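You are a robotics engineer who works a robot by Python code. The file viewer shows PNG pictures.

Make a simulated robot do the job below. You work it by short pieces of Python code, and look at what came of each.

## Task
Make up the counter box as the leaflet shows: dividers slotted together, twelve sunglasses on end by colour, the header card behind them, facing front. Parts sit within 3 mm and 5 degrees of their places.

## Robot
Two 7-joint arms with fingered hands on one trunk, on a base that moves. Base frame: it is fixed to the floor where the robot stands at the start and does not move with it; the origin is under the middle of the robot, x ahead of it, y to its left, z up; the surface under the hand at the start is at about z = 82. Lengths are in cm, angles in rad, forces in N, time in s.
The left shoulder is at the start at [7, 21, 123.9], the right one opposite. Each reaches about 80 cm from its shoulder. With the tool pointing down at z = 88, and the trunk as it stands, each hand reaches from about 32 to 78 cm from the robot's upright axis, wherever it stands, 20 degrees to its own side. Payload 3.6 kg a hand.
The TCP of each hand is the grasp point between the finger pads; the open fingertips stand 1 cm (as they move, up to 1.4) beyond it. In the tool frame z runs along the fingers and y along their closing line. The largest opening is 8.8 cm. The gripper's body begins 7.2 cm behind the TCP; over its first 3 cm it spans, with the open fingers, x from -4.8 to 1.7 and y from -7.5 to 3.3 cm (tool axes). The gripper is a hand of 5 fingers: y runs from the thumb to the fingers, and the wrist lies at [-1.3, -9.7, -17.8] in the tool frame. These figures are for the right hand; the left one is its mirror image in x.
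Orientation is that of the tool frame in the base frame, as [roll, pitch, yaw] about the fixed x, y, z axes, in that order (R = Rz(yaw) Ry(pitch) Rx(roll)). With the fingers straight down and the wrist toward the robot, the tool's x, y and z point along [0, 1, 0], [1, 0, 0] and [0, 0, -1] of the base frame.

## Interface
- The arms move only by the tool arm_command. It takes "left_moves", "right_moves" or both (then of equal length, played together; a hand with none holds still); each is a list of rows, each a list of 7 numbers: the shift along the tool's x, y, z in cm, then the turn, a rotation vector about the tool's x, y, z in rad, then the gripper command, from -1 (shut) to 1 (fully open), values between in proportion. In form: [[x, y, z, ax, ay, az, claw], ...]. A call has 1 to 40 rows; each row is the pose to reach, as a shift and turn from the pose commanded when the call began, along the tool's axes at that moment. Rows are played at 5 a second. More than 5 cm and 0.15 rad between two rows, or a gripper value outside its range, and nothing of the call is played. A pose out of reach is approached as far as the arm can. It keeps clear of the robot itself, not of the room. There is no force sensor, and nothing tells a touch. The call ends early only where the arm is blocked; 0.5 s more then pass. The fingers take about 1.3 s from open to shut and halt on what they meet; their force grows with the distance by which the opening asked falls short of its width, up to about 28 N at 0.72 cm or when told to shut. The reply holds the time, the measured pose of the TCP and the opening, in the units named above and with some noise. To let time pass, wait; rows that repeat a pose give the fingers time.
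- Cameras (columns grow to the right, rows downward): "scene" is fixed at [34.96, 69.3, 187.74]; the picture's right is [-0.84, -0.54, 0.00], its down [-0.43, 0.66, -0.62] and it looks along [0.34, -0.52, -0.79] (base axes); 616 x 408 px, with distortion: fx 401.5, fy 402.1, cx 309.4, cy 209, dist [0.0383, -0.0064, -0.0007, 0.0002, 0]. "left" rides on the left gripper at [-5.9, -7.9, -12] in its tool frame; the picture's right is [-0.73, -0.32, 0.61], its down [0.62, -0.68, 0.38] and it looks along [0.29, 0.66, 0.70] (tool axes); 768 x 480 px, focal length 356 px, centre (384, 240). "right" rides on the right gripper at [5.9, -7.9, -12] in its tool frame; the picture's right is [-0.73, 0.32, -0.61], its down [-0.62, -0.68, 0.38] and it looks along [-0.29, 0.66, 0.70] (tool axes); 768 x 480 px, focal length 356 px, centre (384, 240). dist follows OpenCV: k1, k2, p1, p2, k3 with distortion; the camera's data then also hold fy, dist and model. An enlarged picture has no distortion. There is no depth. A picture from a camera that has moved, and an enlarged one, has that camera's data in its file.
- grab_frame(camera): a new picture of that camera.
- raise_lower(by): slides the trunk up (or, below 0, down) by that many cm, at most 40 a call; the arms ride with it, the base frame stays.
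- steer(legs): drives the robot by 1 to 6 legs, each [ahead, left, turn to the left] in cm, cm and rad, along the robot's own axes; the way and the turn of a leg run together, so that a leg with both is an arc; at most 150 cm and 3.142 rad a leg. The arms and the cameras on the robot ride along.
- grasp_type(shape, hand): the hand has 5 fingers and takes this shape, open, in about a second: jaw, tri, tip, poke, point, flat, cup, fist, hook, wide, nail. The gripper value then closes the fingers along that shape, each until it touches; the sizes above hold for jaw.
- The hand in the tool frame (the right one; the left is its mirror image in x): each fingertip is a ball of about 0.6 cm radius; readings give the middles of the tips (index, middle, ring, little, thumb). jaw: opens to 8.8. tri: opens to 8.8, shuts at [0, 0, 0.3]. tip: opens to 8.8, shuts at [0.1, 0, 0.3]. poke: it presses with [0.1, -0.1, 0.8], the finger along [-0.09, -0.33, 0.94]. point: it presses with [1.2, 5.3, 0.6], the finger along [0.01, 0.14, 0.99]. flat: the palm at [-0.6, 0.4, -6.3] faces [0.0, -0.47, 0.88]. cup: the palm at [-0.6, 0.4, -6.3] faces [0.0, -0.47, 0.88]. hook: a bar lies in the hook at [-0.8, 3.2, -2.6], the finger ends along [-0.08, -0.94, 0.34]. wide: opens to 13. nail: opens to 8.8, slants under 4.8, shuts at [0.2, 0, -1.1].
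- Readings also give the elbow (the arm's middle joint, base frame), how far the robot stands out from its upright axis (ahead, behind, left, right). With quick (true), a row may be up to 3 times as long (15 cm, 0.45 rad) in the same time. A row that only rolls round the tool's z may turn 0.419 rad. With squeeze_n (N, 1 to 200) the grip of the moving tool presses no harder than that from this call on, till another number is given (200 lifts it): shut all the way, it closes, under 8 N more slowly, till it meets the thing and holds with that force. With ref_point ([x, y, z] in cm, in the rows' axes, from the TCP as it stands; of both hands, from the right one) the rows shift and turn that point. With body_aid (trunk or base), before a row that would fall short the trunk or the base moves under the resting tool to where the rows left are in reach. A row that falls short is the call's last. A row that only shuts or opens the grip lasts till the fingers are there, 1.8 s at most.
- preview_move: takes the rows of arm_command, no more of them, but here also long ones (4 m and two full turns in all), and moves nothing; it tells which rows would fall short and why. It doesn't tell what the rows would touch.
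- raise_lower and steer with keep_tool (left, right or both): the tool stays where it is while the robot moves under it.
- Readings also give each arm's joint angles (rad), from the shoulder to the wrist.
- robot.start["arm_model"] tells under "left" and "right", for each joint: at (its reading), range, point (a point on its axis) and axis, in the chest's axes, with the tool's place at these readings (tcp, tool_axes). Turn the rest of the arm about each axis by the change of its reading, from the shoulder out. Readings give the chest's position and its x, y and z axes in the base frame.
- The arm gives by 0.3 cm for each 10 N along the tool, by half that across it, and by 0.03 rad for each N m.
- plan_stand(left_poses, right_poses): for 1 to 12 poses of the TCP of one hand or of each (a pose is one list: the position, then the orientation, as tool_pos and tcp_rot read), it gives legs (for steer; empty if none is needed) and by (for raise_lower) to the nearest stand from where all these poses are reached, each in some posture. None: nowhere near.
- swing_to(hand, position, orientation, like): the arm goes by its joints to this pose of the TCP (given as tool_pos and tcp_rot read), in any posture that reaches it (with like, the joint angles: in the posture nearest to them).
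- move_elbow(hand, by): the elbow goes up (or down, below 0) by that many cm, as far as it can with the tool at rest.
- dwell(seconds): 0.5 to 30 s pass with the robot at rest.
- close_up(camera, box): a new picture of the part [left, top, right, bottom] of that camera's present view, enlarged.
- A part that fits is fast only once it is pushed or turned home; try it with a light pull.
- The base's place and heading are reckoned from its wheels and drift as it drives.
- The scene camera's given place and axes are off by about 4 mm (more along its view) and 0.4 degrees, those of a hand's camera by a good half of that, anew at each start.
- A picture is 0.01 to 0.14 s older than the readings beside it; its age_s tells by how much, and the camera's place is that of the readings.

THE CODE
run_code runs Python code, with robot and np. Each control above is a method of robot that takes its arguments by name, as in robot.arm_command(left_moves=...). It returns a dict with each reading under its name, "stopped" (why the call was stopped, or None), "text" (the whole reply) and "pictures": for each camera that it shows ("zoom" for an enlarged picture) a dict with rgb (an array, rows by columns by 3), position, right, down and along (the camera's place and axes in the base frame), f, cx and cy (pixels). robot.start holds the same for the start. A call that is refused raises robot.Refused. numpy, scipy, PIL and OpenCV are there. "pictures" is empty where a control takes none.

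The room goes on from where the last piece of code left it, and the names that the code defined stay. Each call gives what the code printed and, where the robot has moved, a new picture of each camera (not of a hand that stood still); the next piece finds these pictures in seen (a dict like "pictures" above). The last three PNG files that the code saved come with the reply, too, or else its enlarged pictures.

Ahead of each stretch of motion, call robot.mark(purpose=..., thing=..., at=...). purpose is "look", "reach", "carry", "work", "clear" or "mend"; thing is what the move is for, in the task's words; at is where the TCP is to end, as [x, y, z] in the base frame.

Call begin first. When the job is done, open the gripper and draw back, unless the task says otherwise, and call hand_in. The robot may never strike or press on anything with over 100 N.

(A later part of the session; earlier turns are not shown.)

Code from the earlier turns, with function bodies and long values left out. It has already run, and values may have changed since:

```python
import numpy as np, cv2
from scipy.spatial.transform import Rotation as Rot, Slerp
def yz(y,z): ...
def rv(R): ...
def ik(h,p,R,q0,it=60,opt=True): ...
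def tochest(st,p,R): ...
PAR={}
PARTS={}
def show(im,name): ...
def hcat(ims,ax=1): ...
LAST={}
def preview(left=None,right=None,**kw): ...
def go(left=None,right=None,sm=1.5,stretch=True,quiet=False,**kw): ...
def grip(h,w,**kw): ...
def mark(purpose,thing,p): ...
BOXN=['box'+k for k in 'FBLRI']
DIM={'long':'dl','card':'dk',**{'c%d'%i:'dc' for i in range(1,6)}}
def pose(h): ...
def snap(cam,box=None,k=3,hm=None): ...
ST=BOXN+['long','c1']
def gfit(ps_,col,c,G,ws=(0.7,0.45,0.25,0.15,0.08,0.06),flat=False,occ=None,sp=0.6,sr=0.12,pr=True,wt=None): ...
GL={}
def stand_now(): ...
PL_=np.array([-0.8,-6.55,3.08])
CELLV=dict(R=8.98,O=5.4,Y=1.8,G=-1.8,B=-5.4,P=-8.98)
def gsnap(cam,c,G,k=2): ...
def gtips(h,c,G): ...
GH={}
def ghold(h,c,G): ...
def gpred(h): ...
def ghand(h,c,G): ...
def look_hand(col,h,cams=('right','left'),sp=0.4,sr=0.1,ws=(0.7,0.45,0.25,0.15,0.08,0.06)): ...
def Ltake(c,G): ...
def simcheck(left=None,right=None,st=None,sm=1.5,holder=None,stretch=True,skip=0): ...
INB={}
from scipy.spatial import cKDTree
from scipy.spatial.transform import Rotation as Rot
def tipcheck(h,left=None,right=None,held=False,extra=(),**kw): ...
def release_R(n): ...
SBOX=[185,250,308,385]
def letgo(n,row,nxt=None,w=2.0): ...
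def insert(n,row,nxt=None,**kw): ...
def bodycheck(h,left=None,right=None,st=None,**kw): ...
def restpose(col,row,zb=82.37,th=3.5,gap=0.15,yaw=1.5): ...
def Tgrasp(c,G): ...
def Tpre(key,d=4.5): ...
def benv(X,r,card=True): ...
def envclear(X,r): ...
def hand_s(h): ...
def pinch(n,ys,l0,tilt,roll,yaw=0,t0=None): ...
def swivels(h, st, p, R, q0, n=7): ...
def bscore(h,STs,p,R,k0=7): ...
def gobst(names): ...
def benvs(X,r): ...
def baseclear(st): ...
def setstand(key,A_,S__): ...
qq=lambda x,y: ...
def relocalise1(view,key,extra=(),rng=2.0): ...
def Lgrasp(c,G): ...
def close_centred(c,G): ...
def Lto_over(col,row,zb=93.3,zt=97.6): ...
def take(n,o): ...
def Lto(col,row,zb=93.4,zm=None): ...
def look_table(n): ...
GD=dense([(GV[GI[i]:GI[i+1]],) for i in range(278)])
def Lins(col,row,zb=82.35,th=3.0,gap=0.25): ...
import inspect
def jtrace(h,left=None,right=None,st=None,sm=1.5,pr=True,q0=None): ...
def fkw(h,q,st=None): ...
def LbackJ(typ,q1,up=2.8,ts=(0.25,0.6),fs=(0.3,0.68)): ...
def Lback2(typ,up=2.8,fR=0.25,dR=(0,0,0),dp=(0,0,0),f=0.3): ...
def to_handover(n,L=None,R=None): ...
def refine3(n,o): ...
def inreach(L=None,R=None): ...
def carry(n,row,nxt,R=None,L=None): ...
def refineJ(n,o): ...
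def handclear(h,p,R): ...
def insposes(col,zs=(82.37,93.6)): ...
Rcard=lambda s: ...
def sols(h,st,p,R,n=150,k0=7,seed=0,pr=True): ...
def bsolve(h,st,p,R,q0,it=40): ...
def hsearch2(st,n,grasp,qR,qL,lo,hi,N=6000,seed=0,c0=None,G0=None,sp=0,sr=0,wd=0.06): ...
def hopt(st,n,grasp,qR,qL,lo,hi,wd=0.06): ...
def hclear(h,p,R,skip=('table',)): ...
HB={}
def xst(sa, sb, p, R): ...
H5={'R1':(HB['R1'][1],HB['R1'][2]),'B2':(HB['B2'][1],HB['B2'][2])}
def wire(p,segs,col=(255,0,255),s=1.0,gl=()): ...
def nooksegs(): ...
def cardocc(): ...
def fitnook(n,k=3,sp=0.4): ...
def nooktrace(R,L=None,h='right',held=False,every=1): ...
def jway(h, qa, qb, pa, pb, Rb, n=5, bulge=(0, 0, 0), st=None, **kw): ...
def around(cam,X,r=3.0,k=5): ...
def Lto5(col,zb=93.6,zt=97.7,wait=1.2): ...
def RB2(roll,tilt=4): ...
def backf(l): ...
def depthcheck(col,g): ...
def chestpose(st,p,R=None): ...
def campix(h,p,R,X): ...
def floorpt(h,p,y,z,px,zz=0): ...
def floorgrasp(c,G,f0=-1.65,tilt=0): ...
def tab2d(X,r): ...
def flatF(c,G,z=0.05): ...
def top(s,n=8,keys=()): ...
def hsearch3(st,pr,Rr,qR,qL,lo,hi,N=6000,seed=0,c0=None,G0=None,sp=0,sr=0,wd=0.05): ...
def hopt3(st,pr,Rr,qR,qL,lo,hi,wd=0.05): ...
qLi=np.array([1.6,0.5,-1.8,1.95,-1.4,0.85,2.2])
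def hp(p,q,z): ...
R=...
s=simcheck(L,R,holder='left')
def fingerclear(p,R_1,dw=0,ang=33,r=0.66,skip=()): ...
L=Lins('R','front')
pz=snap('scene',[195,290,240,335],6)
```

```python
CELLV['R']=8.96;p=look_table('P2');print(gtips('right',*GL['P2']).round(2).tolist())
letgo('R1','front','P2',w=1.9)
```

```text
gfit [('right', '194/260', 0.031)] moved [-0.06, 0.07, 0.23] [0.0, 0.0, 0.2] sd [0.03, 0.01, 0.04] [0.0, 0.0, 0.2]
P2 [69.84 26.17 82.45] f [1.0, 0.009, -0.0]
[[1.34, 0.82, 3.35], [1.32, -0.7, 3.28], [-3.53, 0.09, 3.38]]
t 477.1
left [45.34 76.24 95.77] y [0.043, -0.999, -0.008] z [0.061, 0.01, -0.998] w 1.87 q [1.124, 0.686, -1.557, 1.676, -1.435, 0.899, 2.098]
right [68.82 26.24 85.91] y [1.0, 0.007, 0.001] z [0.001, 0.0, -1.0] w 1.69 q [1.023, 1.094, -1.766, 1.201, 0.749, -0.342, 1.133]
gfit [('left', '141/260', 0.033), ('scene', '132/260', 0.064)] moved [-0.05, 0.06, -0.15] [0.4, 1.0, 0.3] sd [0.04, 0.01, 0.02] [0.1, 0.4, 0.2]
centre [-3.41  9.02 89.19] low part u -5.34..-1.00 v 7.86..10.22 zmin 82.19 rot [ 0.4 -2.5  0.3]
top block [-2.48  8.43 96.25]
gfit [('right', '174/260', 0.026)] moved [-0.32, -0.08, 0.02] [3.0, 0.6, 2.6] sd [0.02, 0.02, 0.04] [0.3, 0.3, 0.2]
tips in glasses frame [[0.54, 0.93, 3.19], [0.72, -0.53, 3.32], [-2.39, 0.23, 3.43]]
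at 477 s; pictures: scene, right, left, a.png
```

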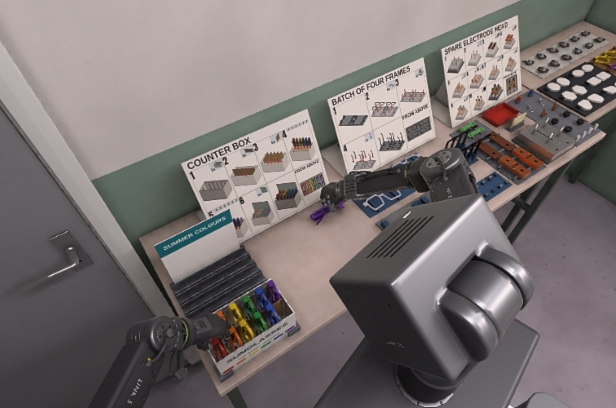

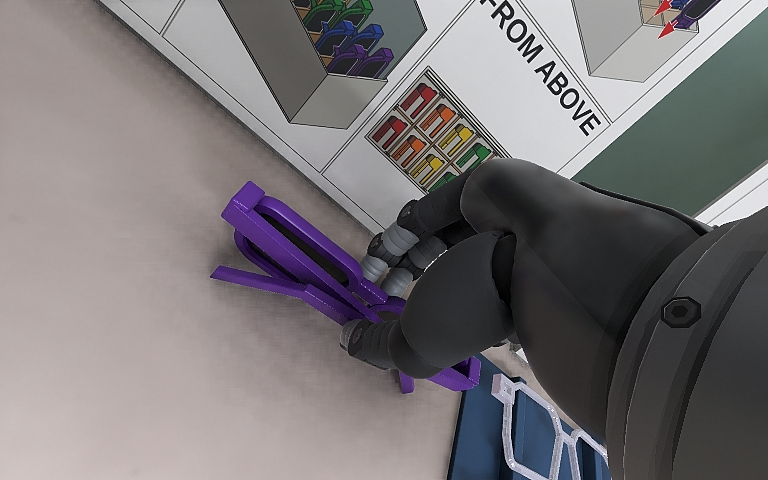

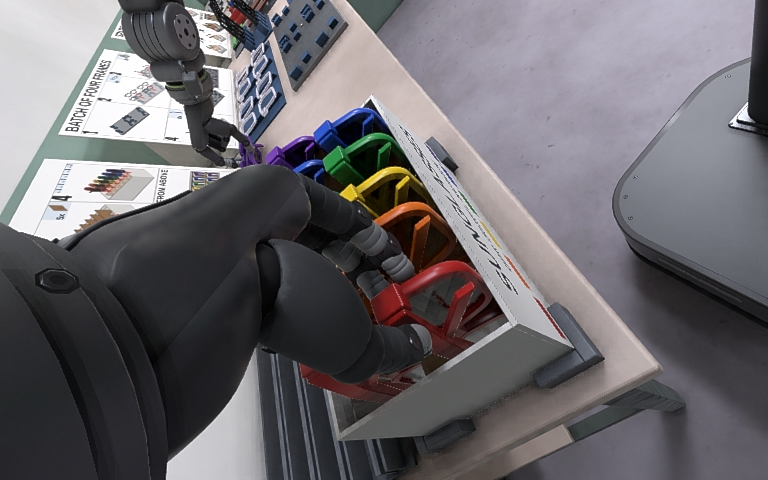

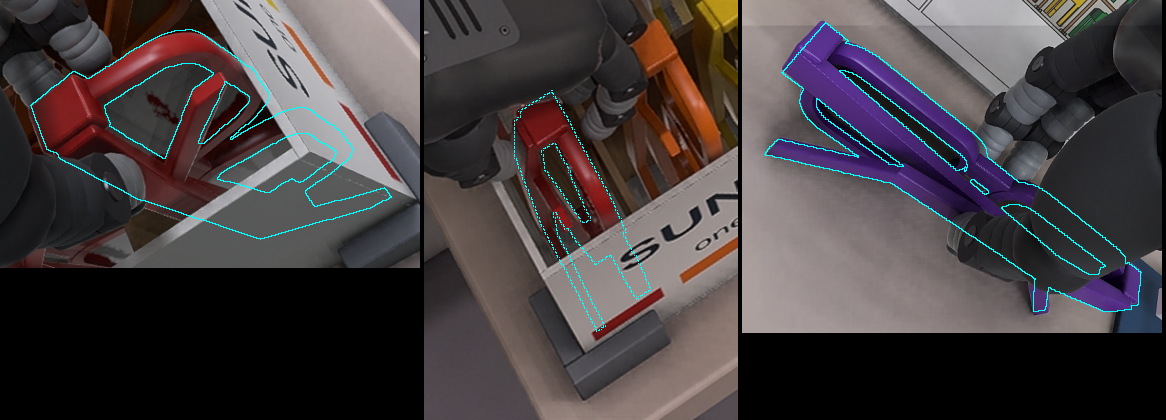

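```python
S6=np.array(stand_now());Rr=GH['right'][1].T;pr_=-Rr@GH['right'][0];qRn=np.array(LAST['right_joint angles']);qLn=np.array(LAST['left_joint angles'])
HB['P6']=hopt3(S6,pr_,Rr,np.array([1.3,1.3,-1.6,1.9,1.8,-1.0,2.3]),qLi,[48,38,98],[60,49,106],wd=0.06);H5['P2']=HB['P6'][1:3]
p,R_1=Lgrasp(*H5['P2']);tL=dict(p=p-4.5*R_1[:,2],R=R_1,w=3.0);tH=ghand('right',*H5['P2']);print(tL['p'].round(1),tH['p'].round(1))
p0,R0=pose('left');pm=p0+0.3*(tL['p']-p0);pm[2]=max(pm[2],p0[2]+7)
L=[dict(p=p0+[0,0.05,2.8],v=1.6),dict(p=pm,R=Slerp([0,1],Rot.from_matrix([R0,tL['R']]))(0.25).as_matrix(),w=3.0),tL]
p0,R0=pose('right');pa=p0+[-0.5,0.3,5.5];R=[dict(p=pa,v=2.4)]+jway('right',qRn,HB['P6'][3],pa,tH['p'],tH['R'],n=4,bulge=(0,0,1))
Qs=jtrace('left',L,R,pr=False);print(Qs[-1].round(2));nooktrace(R,L,held=True,every=3);s=simcheck(L,R,holder='right');t_=tipcheck('left',L,R);bodycheck('left',L,R);preview(L,R)
```

```text
s 0.29 c [ 59.5  49.  105.2] f [-0.27  0.03 -0.96] l [ 0.8  -0.55 -0.24] 
  qR [1.24, 1.44, -1.7, 1.97, 2.07, -0.5, 2.59] qL [1.51, 0.01, -1.86, 1.76, -2.29, 0.86, 1.26] m 0.41 0.41 env 9.5 self 5.0
[ 49.3  52.4 109. ] [ 57.9  45.9 106.3]
[ 1.49  0.12 -1.81  1.96 -2.36  0.97  1.3 ]
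[68.7 26.3 86.7] [0.94, 1.11, -1.62, 1.23, 0.78, -0.39, 1.03] m 0.78 arm table 20.5 {'leaf': 5.6, 'leafback': 5.6, 'leaf2': 13.2} held leaf 6.0
[67.9 27.4 92.2] [0.81, 1.23, -1.31, 1.43, 0.87, -0.58, 0.96] m 0.84 arm table 25.2 {'leaf': 9.0, 'leafback': 9.0, 'leaf2': 15.9} held leaf 9.2
[66.4 30.1 94.7] [0.68, 1.28, -1.11, 1.54, 1.02, -0.64, 1.2] m 0.78 arm table 27.1 {'leaf': 11.4, 'leafback': 11.4, 'leaf2': 18.5} held leaf 11.8
[64.9 32.9 97.1] [0.58, 1.32, -0.98, 1.63, 1.17, -0.67, 1.47] m 0.75 arm table 28.6 {'leaf': 14.0, 'leafback': 14.0, 'leaf2': 21.7} held leaf 13.7
[63.4 35.8 99.5] [0.5, 1.36, -0.88, 1.72, 1.32, -0.67, 1.76] m 0.75 arm table 29.8 {'leaf': 16.7, 'leafback': 16.7, 'pairs': 24.6} held leaf 15.4
[ 61.8  38.7 101.6] [0.44, 1.38, -0.82, 1.8, 1.48, -0.68, 2.04] m 0.71 arm table 30.7 {'leaf': 19.5, 'leafback': 19.5, 'pairs': 21.4} held pairs 14.8
[ 60.2  41.6 103.6] [0.4, 1.4, -0.78, 1.88, 1.64, -0.65, 2.32] m 0.64 arm table 31.4 {'pairs': 17.9, 'box': 19.3, 'card': 22.0} held pairs 11.7
[ 58.6  44.6 105.5] [0.41, 1.39, -0.78, 1.94, 1.82, -0.65, 2.58] m 0.42 arm table 32.0 {'pairs': 14.7, 'box': 16.4, 'card': 21.1} held pairs 10.7
sim min [Lmarg Lenv Rmarg Renv self g-hand g-env] [0.44 1.15 0.31 5.56 9.4  3.   0.  ] at [23  0 23  0 23 23  0] of 24
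left tips/held vs standing pairs: min [0.14] at [4] of 73 start [0.16]
left body vs standing pairs [0.8, 1.2, 2.4, 3.6, 4.4, 5.1, 5.8, 6.5, 7.0, 7.2, 7.4, 7.6, 7.7, 7.8, 7.9, 8.1, 8.4, 8.7, 9.0, 9.4, 9.8, 10.2, 10.4, 10.6, 10.7]
24 rows; every row is in reach
left fingertips at the last pose, as now bent (base frame): [[66.1, 29.4, 107.1], [64.8, 28.4, 107.3], [61.4, 31.6, 110.8], [60.3, 31.5, 111.1], [66.2, 28.5, 110.4]]
right fingertips at the last pose, as now bent (base frame): [[72.0, 19.7, 104.7], [71.0, 20.8, 105.0], [66.8, 18.3, 108.0], [65.9, 18.8, 108.4], [72.2, 19.7, 107.8]]
at 477 s; pictures: scene
```

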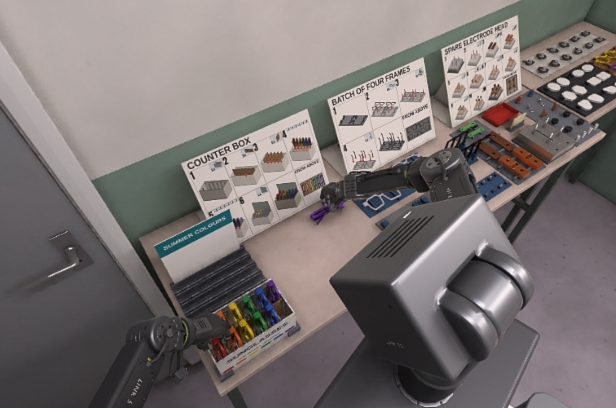

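```python
mark('carry','purple sunglasses to the hand-over',tH['p']);go(L,R)
o,P_=look_hand('P','right');print('L-R',(o['left'][0]-o['right'][0]).round(2),'off plan',(o['right'][0]-H5['P2'][0]).round(2),np.degrees(rv(o['right'][1]@H5['P2'][1].T)).round(1))
refine3('P2',o);ps=snap('scene',SBOX,5);show(ps['rgb'],'b.png')
```

```text
t 482.4
left [ 49.28  52.31 108.77] y [-0.271, 0.027, -0.962] z [0.802, -0.547, -0.241] w 2.72 q [1.576, 0.099, -1.873, 1.967, -2.344, 0.92, 1.379]
right [ 58.14  45.89 106.14] y [-0.32, 0.044, -0.947] z [0.489, 0.863, -0.125] w 1.7 q [1.148, 1.45, -1.573, 1.981, 2.03, -0.52, 2.632]
gfit [('right', '187/260', 0.028)] moved [0.06, -0.1, 0.07] [-0.8, 0.1, 1.1] sd [0.01, 0.03, 0.02] [0.4, 0.2, 0.2]
gfit [('left', '162/260', 0.037)] moved [0.01, 0.46, -0.18] [2.0, 1.6, 2.1] sd [0.04, 0.05, 0.04] [0.3, 0.2, 0.2]
L-R [-0.11  0.55 -0.13] off plan [ 0.25 -0.08 -0.07] [-0.8  0.2  0.9]
gfit [('left', '176/260', 0.032)] moved [-0.07, 0.1, 0.07] [0.6, -0.1, -0.3] sd [0.04, 0.05, 0.04] [0.3, 0.2, 0.2]
left only top end [ 52.93  50.15 108.02] right [ 53.04  49.83 107.86]
gfit [('left', '109/260', 0.047), ('scene', '119/260', 0.076)] moved [0.52, -0.38, -0.38] [-0.6, -0.8, 1.3] sd [0.02, 0.02, 0.02] [0.3, 0.2, 0.1]
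left+scene top end [ 53.36  49.66 107.53]
at 482 s; pictures: scene, right, left, a.png, b.png
```

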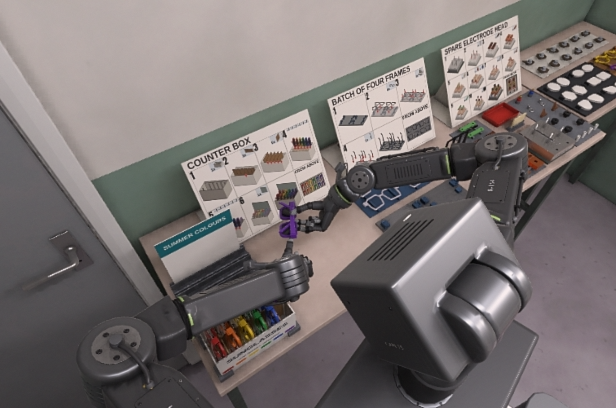

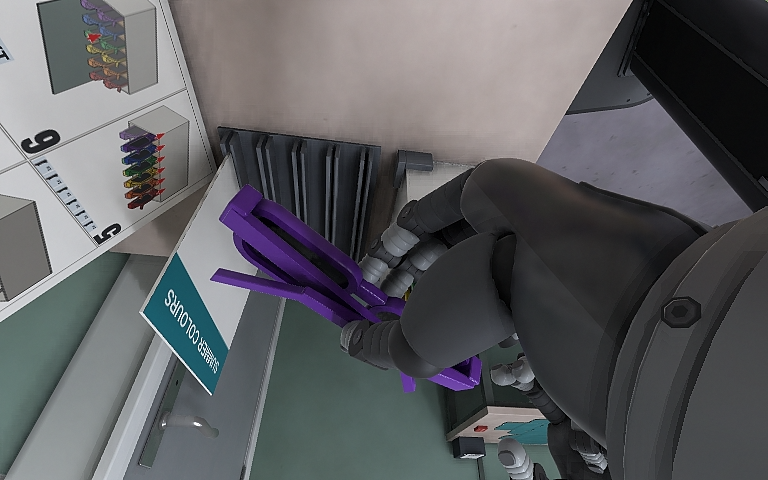

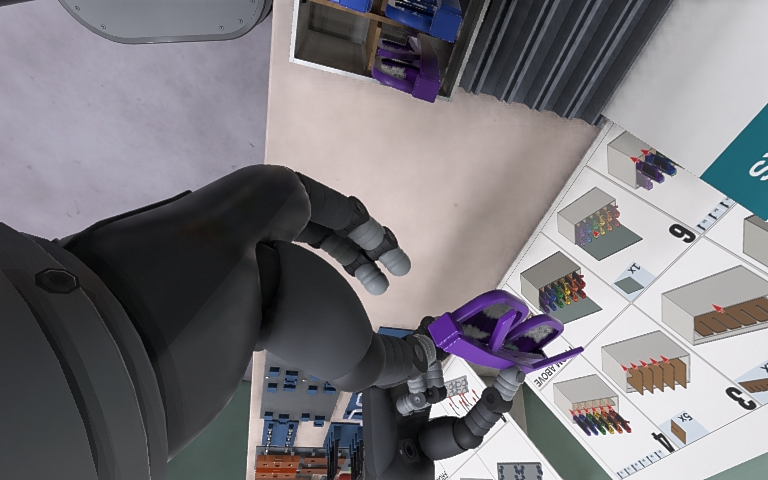

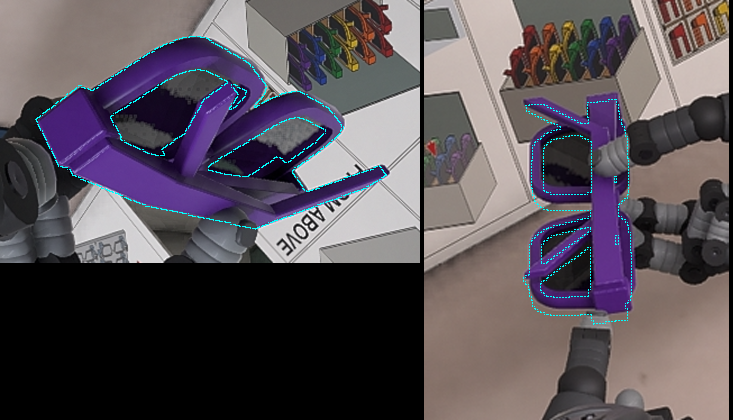

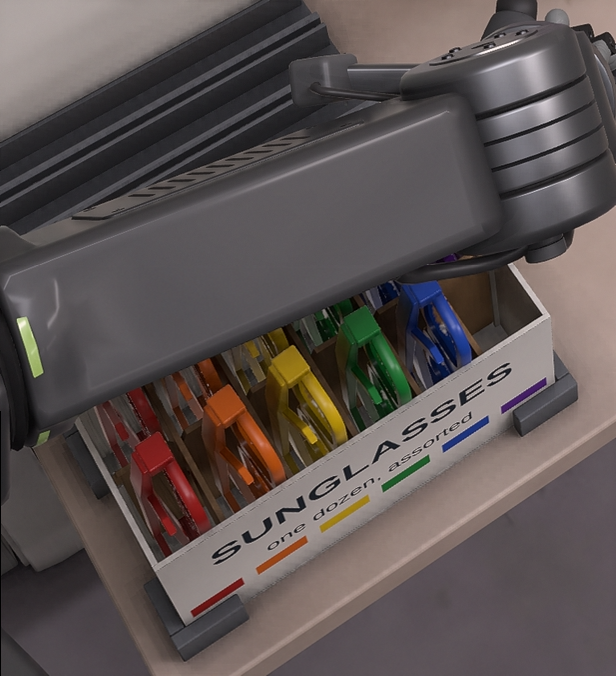

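```python
G=o['left'][1];c=np.array([53.1,49.87,107.8])-G@PL_;L=Ltake(c,G);inreach(L);mark('reach','purple sunglasses (left hand takes the top end)',L[-1]['p']);go(L,quiet=True)
pl=gsnap('left',c,G,2);pl['hm']='half';cL,GL_,_=gfit([pl],'P',c,G,sp=0.25,sr=0.02,ws=(0.45,0.25,0.15,0.1,0.08,0.06));print('by left',gtips('left',cL,GL_).round(2).tolist())
o['right']=depthcheck('P',o['right']);pz=around('right',o['right'][0]+o['right'][1]@PL_,2.8,5);ps=around('scene',cL+GL_@PL_,5,6);show(hcat([cv2.resize(p['rgb'],None,fx=560/max(p['rgb'].shape[:2]),fy=560/max(p['rgb'].shape[:2])) for p in(pz,ps)]),'a.png')
```

```text
gfit [('left', '168/260', 0.032)] moved [0.09, 0.04, 0.22] [-0.3, 0.1, 0.4] sd [0.03, 0.04, 0.04] [0.3, 0.2, 0.2]
by left [[1.42, -6.08, 2.37], [1.44, -6.06, 3.76], [-2.85, -6.24, 3.19]]
left tips by right camera [[1.32, -6.04, 2.19], [1.35, -5.94, 3.58], [-2.94, -5.97, 3.05]] gap 4.28 w 2.72
at 484 s; pictures: scene, left, a.png
```

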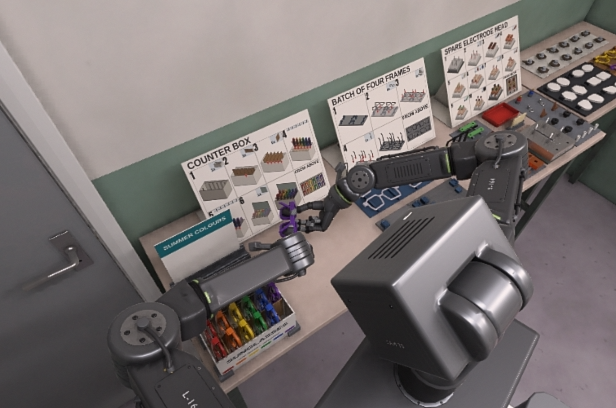

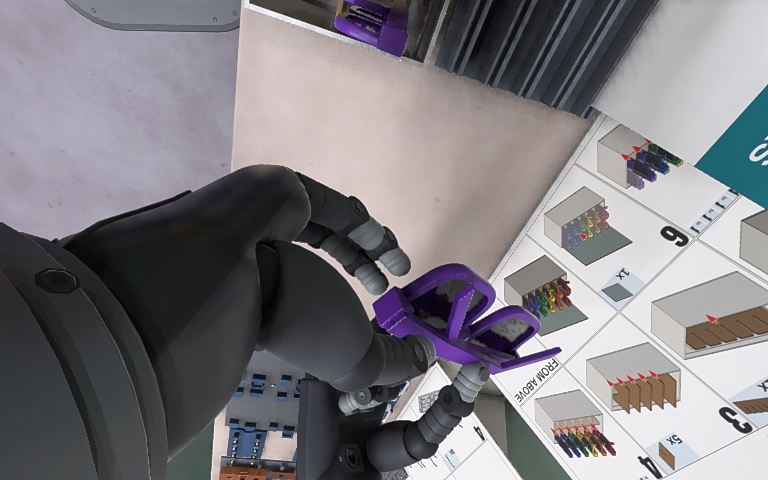

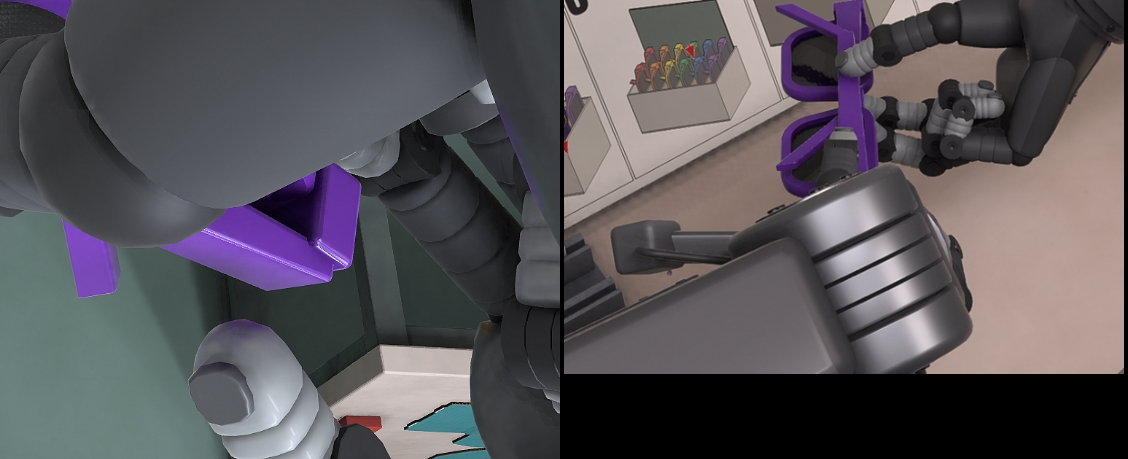

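```python
grip('left',0,squeeze_n=8,quiet=True);ghold('left',cL,GL_);o['right']=depthcheck('P',o['right']);ft=np.array(LAST['left_fingertips']);gap=ft[:2,1].mean()-ft[4,1]
if gap>2.33:
    o=release_R('P2');o['right']=depthcheck('P',o['right']);print('right tips',gtips('right',*o['right']).round(2).tolist())
```

```text
left tips by right camera [[0.42, -6.01, 2.08], [0.51, -5.99, 3.79], [-2.0, -6.05, 3.13]] gap 2.47 w 1.15
gfit [('left', '173/260', 0.03)] moved [-0.06, 0.07, -0.06] [-0.8, 2.0, 0.4] sd [0.03, 0.04, 0.04] [0.4, 0.2, 0.2]
gfit [('right', '189/260', 0.027)] moved [-0.35, -0.37, 0.26] [-0.5, -0.1, 0.3] sd [0.02, 0.05, 0.04] [0.5, 0.3, 0.4]
tips [[0.6, -6.01, 2.45], [0.56, -6.13, 3.85], [-1.85, -6.24, 3.3]] w 1.14
left tips by right camera [[0.49, -5.95, 2.25], [0.46, -6.02, 3.65], [-1.96, -6.08, 3.12]] gap 2.44 w 1.14
right tips [[1.91, 0.77, 3.03], [1.73, -0.76, 3.13], [-3.15, 0.18, 3.32]]
at 488 s; pictures: scene, right, left, a.png
```

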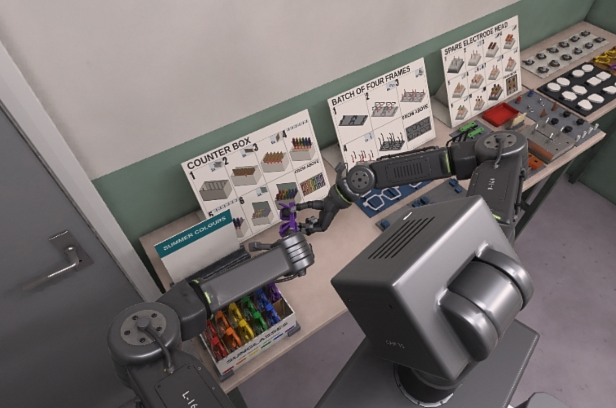

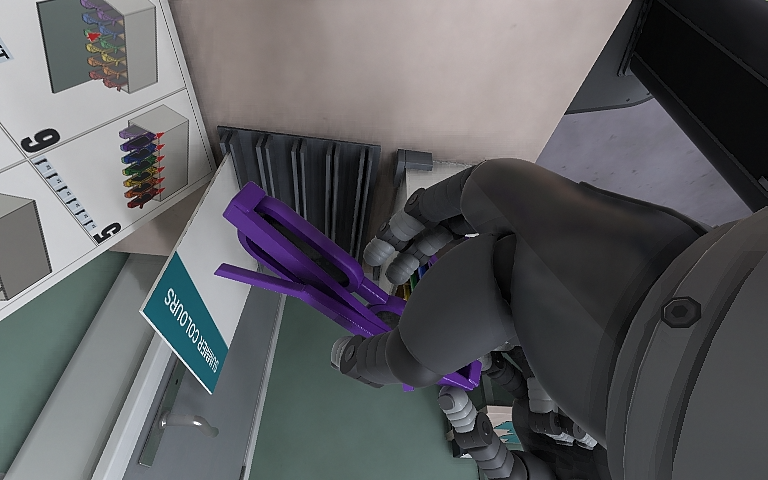

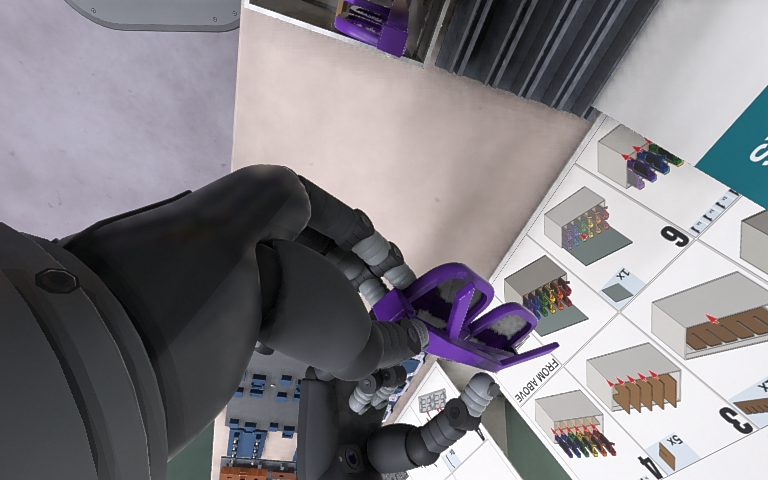

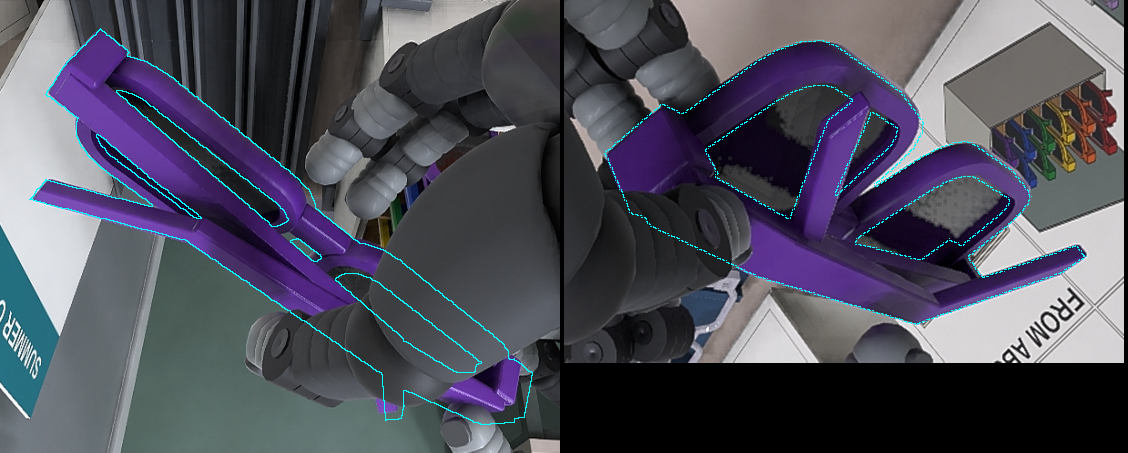

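```python
S6=np.array(stand_now());p0,R0=pose('right');pl0,Rl0=pose('left');qLn=np.array(LAST['left_joint angles']);qRn=np.array(LAST['right_joint angles'])
RC=yz(np.array([1,0,-0.06]),np.array([-0.06,0,-1.]));pCp=np.array([73.4,67.9,106.]);so=sols('right',S6,pCp,RC)
p1=p0-0.3*R0[:,1]-1.2*R0[:,2];p2=p0-0.3*R0[:,1]-4.5*R0[:,2];qb=min(so,key=lambda s_:np.abs(s_[0]-[1.5,0.8,-1.9,1.2,1.6,-1,1]).sum())[0];print(qb.round(2))
R=[dict(p=p1,v=1.6),dict(p=p2,v=3.2)]+jway('right',qRn,qb,p2,pCp+[0,-2,2],RC,n=4,bulge=(4,-4,1),w=2.6)+[dict(p=pCp,v=1.5)]
c1,G1=restpose('P','front',93.6,th=2.0,gap=0.15);e=ghand('left',c1,G1);mid=dict(p=e['p']+[-0.3,-3.5,0.8],R=e['R'])
qb=ik('left',*tochest(S6,mid['p'],mid['R']),np.array([1.5,0.3,-1.75,1.9,-1.5,0.85,2.6]),it=30)[0];print(qb.round(2))
L=[dict(wait=4.0)]+jway('left',qLn,qb,pl0,mid['p'],mid['R'],n=4,bulge=(0,-2,1.0))+[dict(**e,v=1.6)]
Qs=jtrace('left',L,R,pr=False);print(Qs[::4].round(2));nooktrace(R,L,every=3);s=simcheck(L,R,holder='left');print(s[:10,5].round(1),s[:,4].round(0));t_=tipcheck('left',L,R,held=True);print(t_[::3,1].round(1));bodycheck('left',L,R);preview(L,R)
```

```text
[1.67, 0.17, -2.11, 0.97, -1.78, 0.95, -1.87] m 0.46 env 21.1 elbow [ 47.  45. 134.]
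   [1.66, 0.18, -2.09, 0.97, 1.35, -0.96, 1.27] m 0.45 env 21.0 elbow [ 47.  45. 133.]
   [0.95, -0.33, 0.14, 0.97, 2.61, 1.35, -2.78] m 0.06 env 14.8 elbow [ 39.  55. 117.]
   [1.16, 0.15, -0.96, 0.97, 0.46, -1.38, 0.92] m 0.04 env 19.1 elbow [ 45.  45. 121.]
[ 1.66  0.18 -2.09  0.97  1.35 -0.96  1.27]
[ 1.6   0.15 -1.8   1.69 -1.33  0.75  2.68]
[[ 1.5  -0.01 -1.82  1.73 -2.24  0.94  1.24]
 [ 1.49 -0.01 -1.8   1.73 -2.23  0.95  1.26]
 [ 1.55 -0.04 -1.77  1.7  -2.    0.95  1.64]
 [ 1.58 -0.04 -1.74  1.67 -1.78  0.92  1.99]
 [ 1.58  0.03 -1.73  1.67 -1.6   0.88  2.33]
 [ 1.57  0.13 -1.76  1.68 -1.41  0.8   2.63]
 [ 1.6   0.24 -1.83  1.72 -1.29  0.74  2.59]]
[ 57.8  45.4 106.4] [1.11, 1.45, -1.54, 1.98, 2.04, -0.53, 2.61] m 0.39 arm table 32.8 {'pairs': 13.8, 'box': 15.9, 'card': 21.3} 
[ 58.1  43.  107.4] [0.92, 1.49, -1.29, 1.92, 2.08, -0.67, 2.39] m 0.59 arm table 34.0 {'pairs': 16.9, 'box': 18.8, 'card': 22.7} 
[ 62.8  45.1 108. ] [0.95, 1.27, -1.15, 1.7, 1.89, -0.94, 2.17] m 0.48 arm leaf 33.5 {'card': 17.9, 'pairs': 18.3, 'box': 19.8} 
[ 66.3  48.  108.3] [1.17, 1.09, -1.28, 1.51, 1.76, -1.08, 1.91] m 0.33 arm leaf 30.3 {'card': 13.6, 'leaf': 18.5, 'leafback': 18.5, 'pairs': 19.5} 
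[ 69.3  51.3 108.5] [1.4, 0.91, -1.51, 1.36, 1.68, -1.1, 1.66] m 0.31 arm card 27.5 {'card': 9.7, 'leaf': 15.4, 'leafback': 15.4, 'wall': 20.3} 
[ 71.1  55.5 108.5] [1.52, 0.73, -1.66, 1.26, 1.56, -1.09, 1.47] m 0.32 arm card 24.7 {'card': 6.6, 'leaf': 13.4, 'leafback': 13.4, 'wall': 18.9} 
[ 72.4  60.3 108.3] [1.58, 0.53, -1.76, 1.18, 1.38, -1.1, 1.35] m 0.32 arm card 22.8 {'card': 6.3, 'leaf': 12.4, 'leafback': 12.4, 'wall': 17.6} 
[ 73.3  65.3 107.9] [1.59, 0.33, -1.81, 1.08, 1.17, -1.11, 1.25] m 0.30 arm card 22.2 {'card': 7.2, 'leaf': 12.1, 'leafback': 12.7, 'wall': 17.1} 
[ 73.4  67.9 106. ] [1.51, 0.23, -1.76, 0.97, 1.09, -1.11, 1.21] m 0.30 arm card 20.4 {'card': 5.6, 'leaf': 11.9, 'leafback': 12.9, 'frame': 15.2} 
sim min [Lmarg Lenv Rmarg Renv self g-hand g-env] [0.33 9.62 0.3  5.58 4.71 0.14 1.05] at [21  0 24 24 22  5 24] of 25
[0.8 1.9 2.7 1.6 0.5 0.1 0.5 1.6 3.2 5.1] [ 5.  6.  7.  7.  8.  9. 11. 12. 13. 14. 15. 16. 15. 14. 13. 12. 11. 10.  9.  8.  6.  5.  5.  5.  5.]
left tips/held vs standing pairs: min [9.96 0.87] at [75 75] of 76 start [11.99 12.11]
[12.1 12.1 12.1 12.1 12.1 12.  11.7 11.5 11.2 10.8 10.3  9.5  8.5  7.6  6.4  4.6  3.2  2.4  2.1  1.9  2.4  2.6  2.1  1.3  1.   0.9]
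left body vs standing pairs [10.3, 10.3, 10.3, 10.3, 10.3, 10.5, 11.1, 11.8, 12.6, 13.3, 14.0, 14.5, 15.1, 15.6, 15.9, 16.0, 16.1, 16.1, 16.0, 15.8, 15.4, 14.8, 14.2, 13.6, 13.1, 12.9]
25 rows; every row is in reach
left fingertips at the last pose, as now bent (base frame): [[63.3, 34.8, 106.6], [64.8, 34.4, 106.8], [66.2, 35.3, 112.6], [67.2, 34.9, 113.1], [64.9, 36.9, 106.9]]
right fingertips at the last pose, as now bent (base frame): [[96.3, 34.8, 105.3], [95.7, 33.3, 105.4], [92.7, 33.1, 110.6], [92.3, 32.2, 111.1], [91.4, 35.8, 105.7]]
at 488 s; pictures: scene
```

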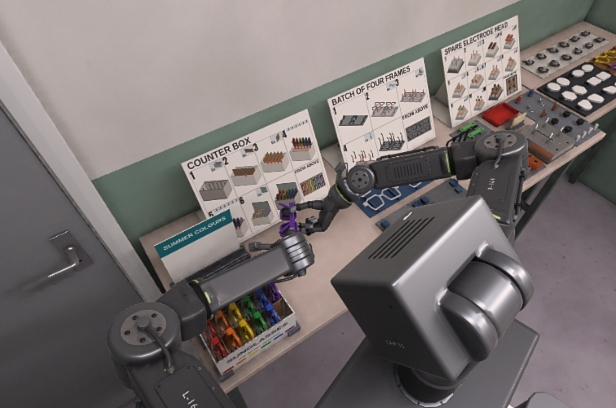

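```python
pWt=np.array([72,52,107.5]);so=sols('right',S6,pWt,RC,pr=False);qb=min(so,key=lambda s_:np.abs(s_[0]-[1.5,0.8,-1.9,1.2,1.6,-1,1]).sum())[0]
p2=p0-0.3*R0[:,1]-5.5*R0[:,2]
R=[dict(p=p1,v=1.6),dict(p=p2,v=3.4)]+jway('right',qRn,qb,p2,pWt,RC,n=4,bulge=(2,-7,1),w=2.6)
L[0]=dict(wait=3.0)
nooktrace(R,L,every=4);s=simcheck(L,R,holder='left');print(s[:12,5].round(1),s[:,4].round(0));assert s[1:,5].min()>1.5
carry('P2','front',None,R=R,L=L);print(gtips('left',*gpred('left')).round(2).tolist(),LAST['left_fingertips'])
```

```text
[ 57.8  45.5 106.4] [1.11, 1.45, -1.54, 1.98, 2.04, -0.53, 2.61] m 0.39 arm table 32.8 {'pairs': 13.8, 'box': 15.9, 'card': 21.3} 
[ 57.8  40.2 107.5] [0.85, 1.54, -1.23, 1.89, 2.15, -0.7, 2.21] m 0.62 arm table 34.5 {'pairs': 19.6, 'box': 21.3, 'card': 24.9} 
[ 62.1  39.1 108.1] [0.84, 1.39, -1.04, 1.67, 1.94, -0.97, 1.86] m 0.44 arm leaf 34.9 {'leaf': 22.5, 'leafback': 22.5, 'card': 23.3} 
[ 65.8  39.8 108.3] [1.08, 1.24, -1.17, 1.53, 1.72, -1.1, 1.52] m 0.31 arm leaf 32.1 {'leaf': 18.4, 'leafback': 18.4, 'card': 21.0} 
[ 68.6  43.4 108.2] [1.36, 1.09, -1.45, 1.5, 1.49, -1.09, 1.32] m 0.32 arm wall 30.1 {'leaf': 15.5, 'leafback': 15.5, 'card': 16.7, 'wall': 21.6} 
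[ 70.8  48.7 107.8] [1.52, 0.88, -1.67, 1.5, 1.2, -1.09, 1.24] m 0.32 arm card 27.1 {'card': 11.2, 'leaf': 13.7, 'leafback': 13.7, 'wall': 19.5} 
sim min [Lmarg Lenv Rmarg Renv self g-hand g-env] [0.33 9.62 0.3  8.49 4.74 0.83 1.05] at [20  0 23 23  0  0 23] of 24
[ 0.8  2.   3.9  4.3  4.5  5.   5.8  6.7  7.8  9.2 10.8 12.7] [ 5.  6.  7.  9. 10. 11. 12. 14. 15. 16. 17. 18. 18. 18. 18. 18. 17. 17. 16. 15. 14. 13. 12. 12.]
sim min [Lmarg Lenv Rmarg Renv self g-hand g-env] [0.33 9.62 0.3  8.49 4.74 0.83 1.05] at [20  0 23 23  0  0 23] of 24
left tips/held vs standing pairs: min [9.96 0.87] at [72 72] of 73 start [11.99 12.11]
t 493.1
left [ 45.6   57.93 107.01] y [0.0, -1.0, -0.028] z [0.043, 0.028, -0.999] w 1.11 q [1.159, 0.232, -1.332, 1.731, -1.714, 1.189, 2.655]
right [ 71.86  52.   107.41] y [0.998, -0.001, -0.061] z [-0.061, -0.001, -0.998] w 2.71 q [1.497, 0.775, -1.665, 1.503, 0.981, -1.152, 1.183]
box edges [10, 12] rms 0.51 corr [ 0.13 -0.02  0.13] [47.973, 67.609, 0.012]
by the hand: centre [ -3.3   -8.88 100.72] low part u -5.23..-0.88 v -10.08..-7.70 zmin 93.71 rot [ 0.4 -2.3  1.5]
gfit [('left', '138/260', 0.039), ('scene', '113/260', 0.047)] moved [-0.03, 0.07, -0.15] [1.7, 1.2, -0.9] sd [0.01, 0.01, 0.03] [0.1, 0.1, 0.3]
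centre [ -3.32  -8.8  100.58] low part u -5.31..-1.04 v -9.90..-7.43 zmin 93.53 rot [ 2.1 -1.1  0.5]
[[0.36, -6.2, 2.33], [0.49, -6.16, 3.94], [-2.04, -6.32, 3.18]] [[-0.76, 0.99, 0.38], [0.85, 1.09, 0.46], [2.07, -0.45, -5.52], [3.11, -0.44, -5.9], [0.05, -1.43, 0.26]]
at 493 s; pictures: scene, right, left, a.png
```

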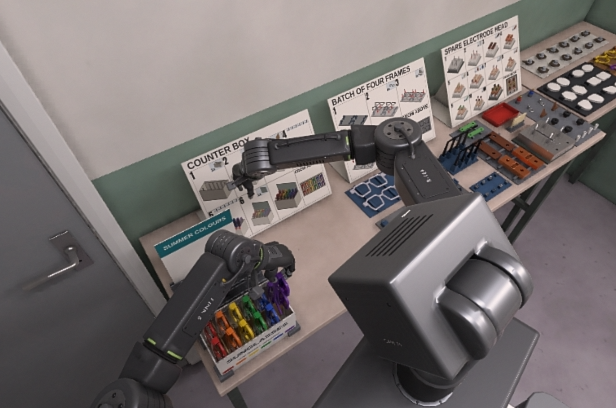

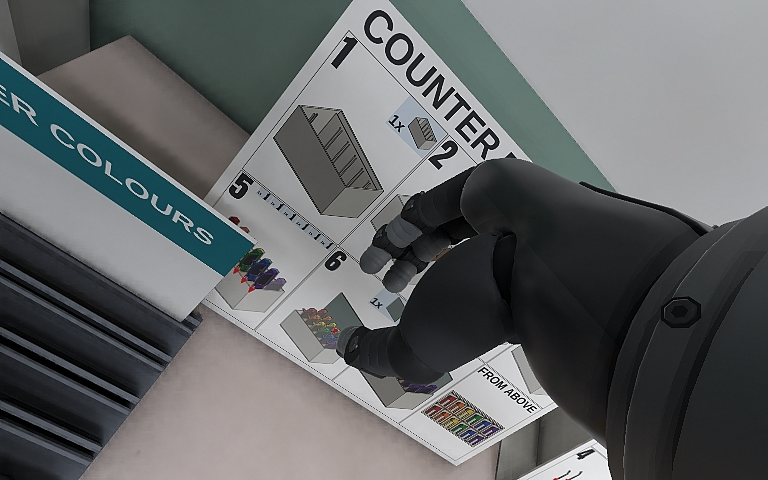

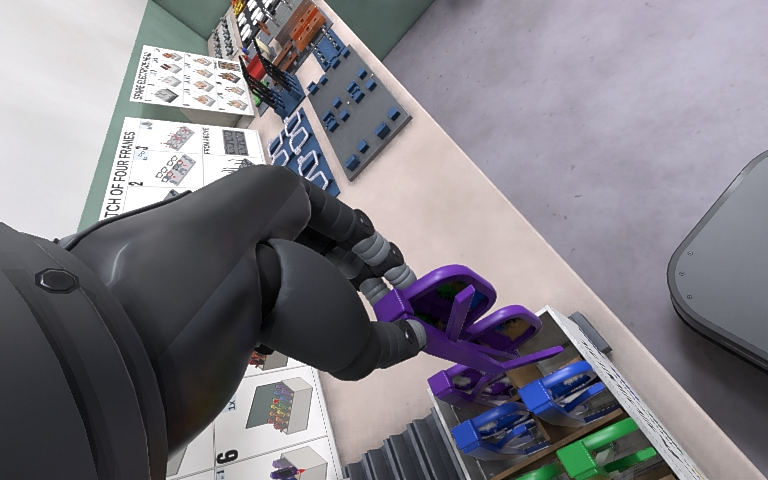

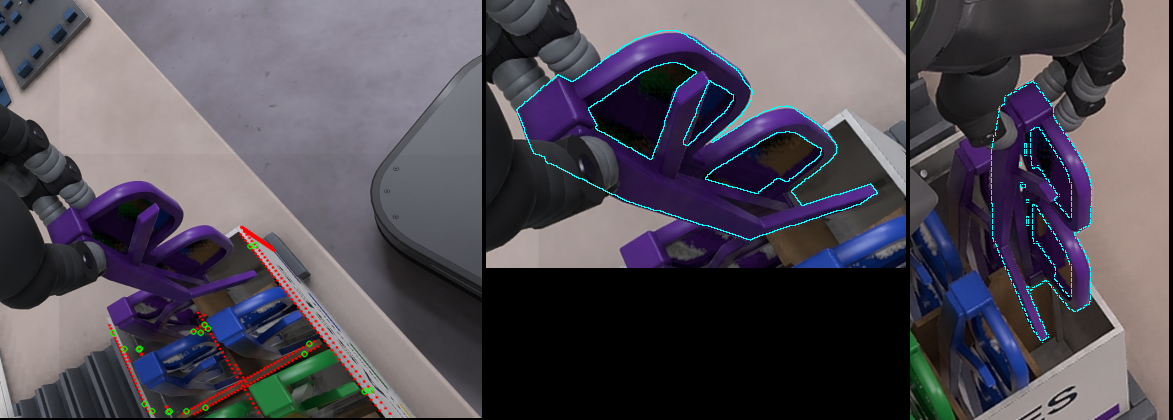

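```python
L=Lins('P','front',gap=0.2,th=2.6);print(fingerclear(L[-1]['p'],L[-1]['R'],0.6,30));P=insert('P2','front',None,gap=0.2,th=2.6)
```

```text
{'index': ('P1', 2.57), 'middle': ('P1', 1.2), 'thumb': ('B2', -0.08)}
left tips/held vs standing pairs: min [0.79 0.59] at [25  9] of 31 start [10.02  0.88]
t 495.4
left [45.64 58.14 96.12] y [0.02, -1.0, 0.011] z [0.07, -0.009, -0.998] w 1.2 q [0.956, 0.253, -1.419, 1.607, -1.841, 0.986, 2.484]
right [ 71.88  52.   107.41] y [0.998, -0.001, -0.061] z [-0.061, -0.001, -0.998] w 2.71 q [1.496, 0.775, -1.665, 1.503, 0.979, -1.152, 1.183]
box edges [3, 6] rms 0.55 corr [0.12 0.07 0.05] [47.975, 67.609, 0.012]
by the hand: centre [-3.24 -8.85 89.4 ] low part u -5.17..-0.81 v -10.08..-7.70 zmin 82.41 rot [-0.2 -2.5  1.5]
gfit [('left', '119/246', 0.041), ('scene', '81/228', 0.065)] moved [-0.13, -0.13, -0.14] [-0.5, 1.6, -1.3] sd [0.03, 0.02, 0.02] [0.2, 0.3, 0.3]
centre [-3.37 -8.97 89.27] low part u -5.37..-1.11 v -10.22..-7.88 zmin 82.26 rot [-0.7 -0.9  0.2]
at 495 s; pictures: scene, left, a.png
```

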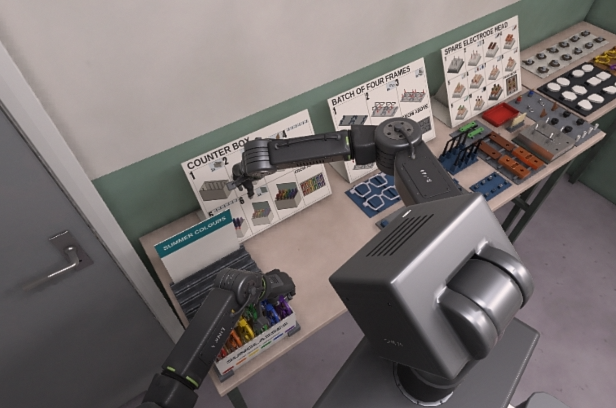

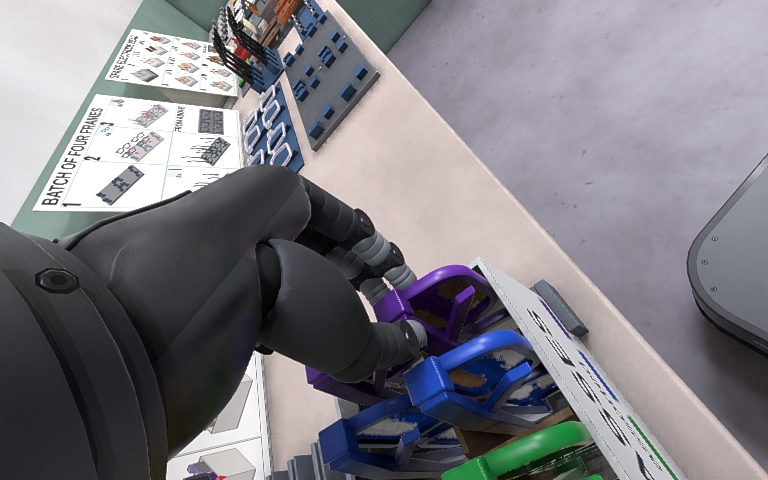

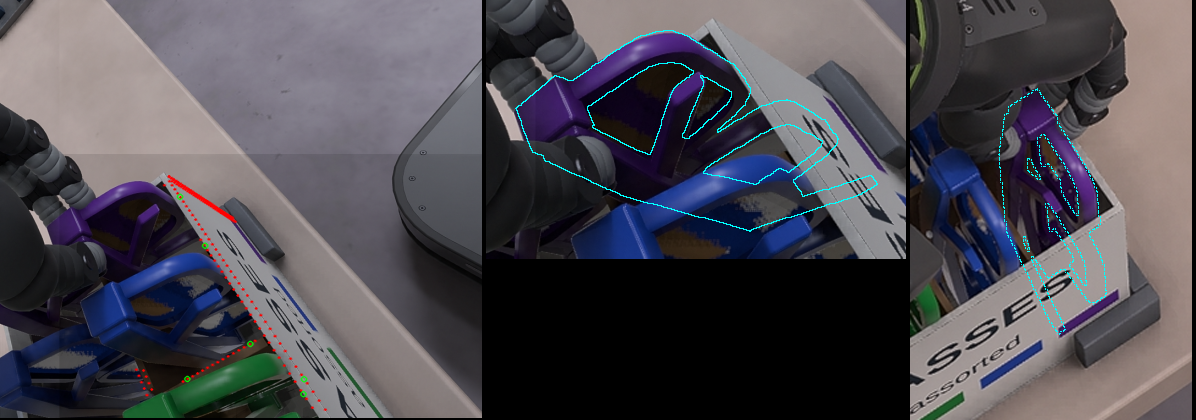

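```python
letgo('P2','front',None,w=1.85)
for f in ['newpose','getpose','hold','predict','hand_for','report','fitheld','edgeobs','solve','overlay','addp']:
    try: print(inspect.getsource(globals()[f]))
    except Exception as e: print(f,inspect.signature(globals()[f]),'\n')
print(ST,BOXN,[k for k in PARTS],DIM,{k:np.round(v,3).tolist() for k,v in PAR.items() if not k.startswith('p') or not k[1:].isdigit()} if len(PAR)<60 else len(PAR))
```

```text
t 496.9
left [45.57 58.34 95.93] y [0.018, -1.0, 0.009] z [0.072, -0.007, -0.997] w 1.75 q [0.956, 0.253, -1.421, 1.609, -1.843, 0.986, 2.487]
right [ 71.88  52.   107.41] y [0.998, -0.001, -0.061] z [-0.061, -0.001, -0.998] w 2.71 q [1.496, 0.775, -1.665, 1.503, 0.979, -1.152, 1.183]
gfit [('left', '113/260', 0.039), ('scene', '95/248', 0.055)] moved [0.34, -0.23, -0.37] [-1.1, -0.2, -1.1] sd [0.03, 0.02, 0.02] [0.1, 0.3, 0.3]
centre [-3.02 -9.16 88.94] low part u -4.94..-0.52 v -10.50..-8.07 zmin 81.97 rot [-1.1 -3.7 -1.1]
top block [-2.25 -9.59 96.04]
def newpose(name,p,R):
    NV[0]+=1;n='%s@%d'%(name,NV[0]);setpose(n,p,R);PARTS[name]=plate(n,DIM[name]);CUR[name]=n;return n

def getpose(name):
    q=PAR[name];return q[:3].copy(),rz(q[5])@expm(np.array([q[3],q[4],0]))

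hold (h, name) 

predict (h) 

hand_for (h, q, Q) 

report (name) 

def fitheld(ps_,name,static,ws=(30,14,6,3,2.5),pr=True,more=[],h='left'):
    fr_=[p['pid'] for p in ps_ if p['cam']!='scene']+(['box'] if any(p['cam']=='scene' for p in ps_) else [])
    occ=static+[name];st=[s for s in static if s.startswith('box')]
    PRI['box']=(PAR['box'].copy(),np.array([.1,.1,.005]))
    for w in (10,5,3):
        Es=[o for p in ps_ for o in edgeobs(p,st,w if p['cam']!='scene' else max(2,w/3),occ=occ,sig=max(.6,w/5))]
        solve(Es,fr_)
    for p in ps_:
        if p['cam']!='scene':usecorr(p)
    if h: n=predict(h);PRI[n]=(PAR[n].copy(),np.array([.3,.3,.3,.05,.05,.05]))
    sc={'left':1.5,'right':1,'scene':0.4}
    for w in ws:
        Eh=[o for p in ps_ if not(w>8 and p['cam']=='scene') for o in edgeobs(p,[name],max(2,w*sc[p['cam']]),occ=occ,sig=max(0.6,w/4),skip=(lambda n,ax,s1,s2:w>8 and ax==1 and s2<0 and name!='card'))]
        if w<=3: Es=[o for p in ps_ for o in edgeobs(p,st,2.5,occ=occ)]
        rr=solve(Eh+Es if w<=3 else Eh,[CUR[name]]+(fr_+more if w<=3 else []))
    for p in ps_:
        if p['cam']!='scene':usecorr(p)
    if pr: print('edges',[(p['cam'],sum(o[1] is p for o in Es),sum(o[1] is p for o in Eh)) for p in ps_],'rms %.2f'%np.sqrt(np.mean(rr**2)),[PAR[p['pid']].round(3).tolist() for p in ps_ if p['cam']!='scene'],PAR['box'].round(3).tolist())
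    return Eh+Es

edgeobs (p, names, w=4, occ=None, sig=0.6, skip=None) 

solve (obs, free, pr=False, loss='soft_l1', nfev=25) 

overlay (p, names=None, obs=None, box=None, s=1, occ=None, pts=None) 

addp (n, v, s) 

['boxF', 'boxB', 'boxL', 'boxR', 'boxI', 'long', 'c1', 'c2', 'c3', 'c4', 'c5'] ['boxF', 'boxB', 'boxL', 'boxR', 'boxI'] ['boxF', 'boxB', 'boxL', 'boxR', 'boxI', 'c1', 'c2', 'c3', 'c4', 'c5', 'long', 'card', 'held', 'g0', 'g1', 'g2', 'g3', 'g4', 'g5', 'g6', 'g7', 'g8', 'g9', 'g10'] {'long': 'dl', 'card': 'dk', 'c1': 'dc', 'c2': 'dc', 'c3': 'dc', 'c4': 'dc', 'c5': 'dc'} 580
at 497 s; pictures: scene, left, a.png
```

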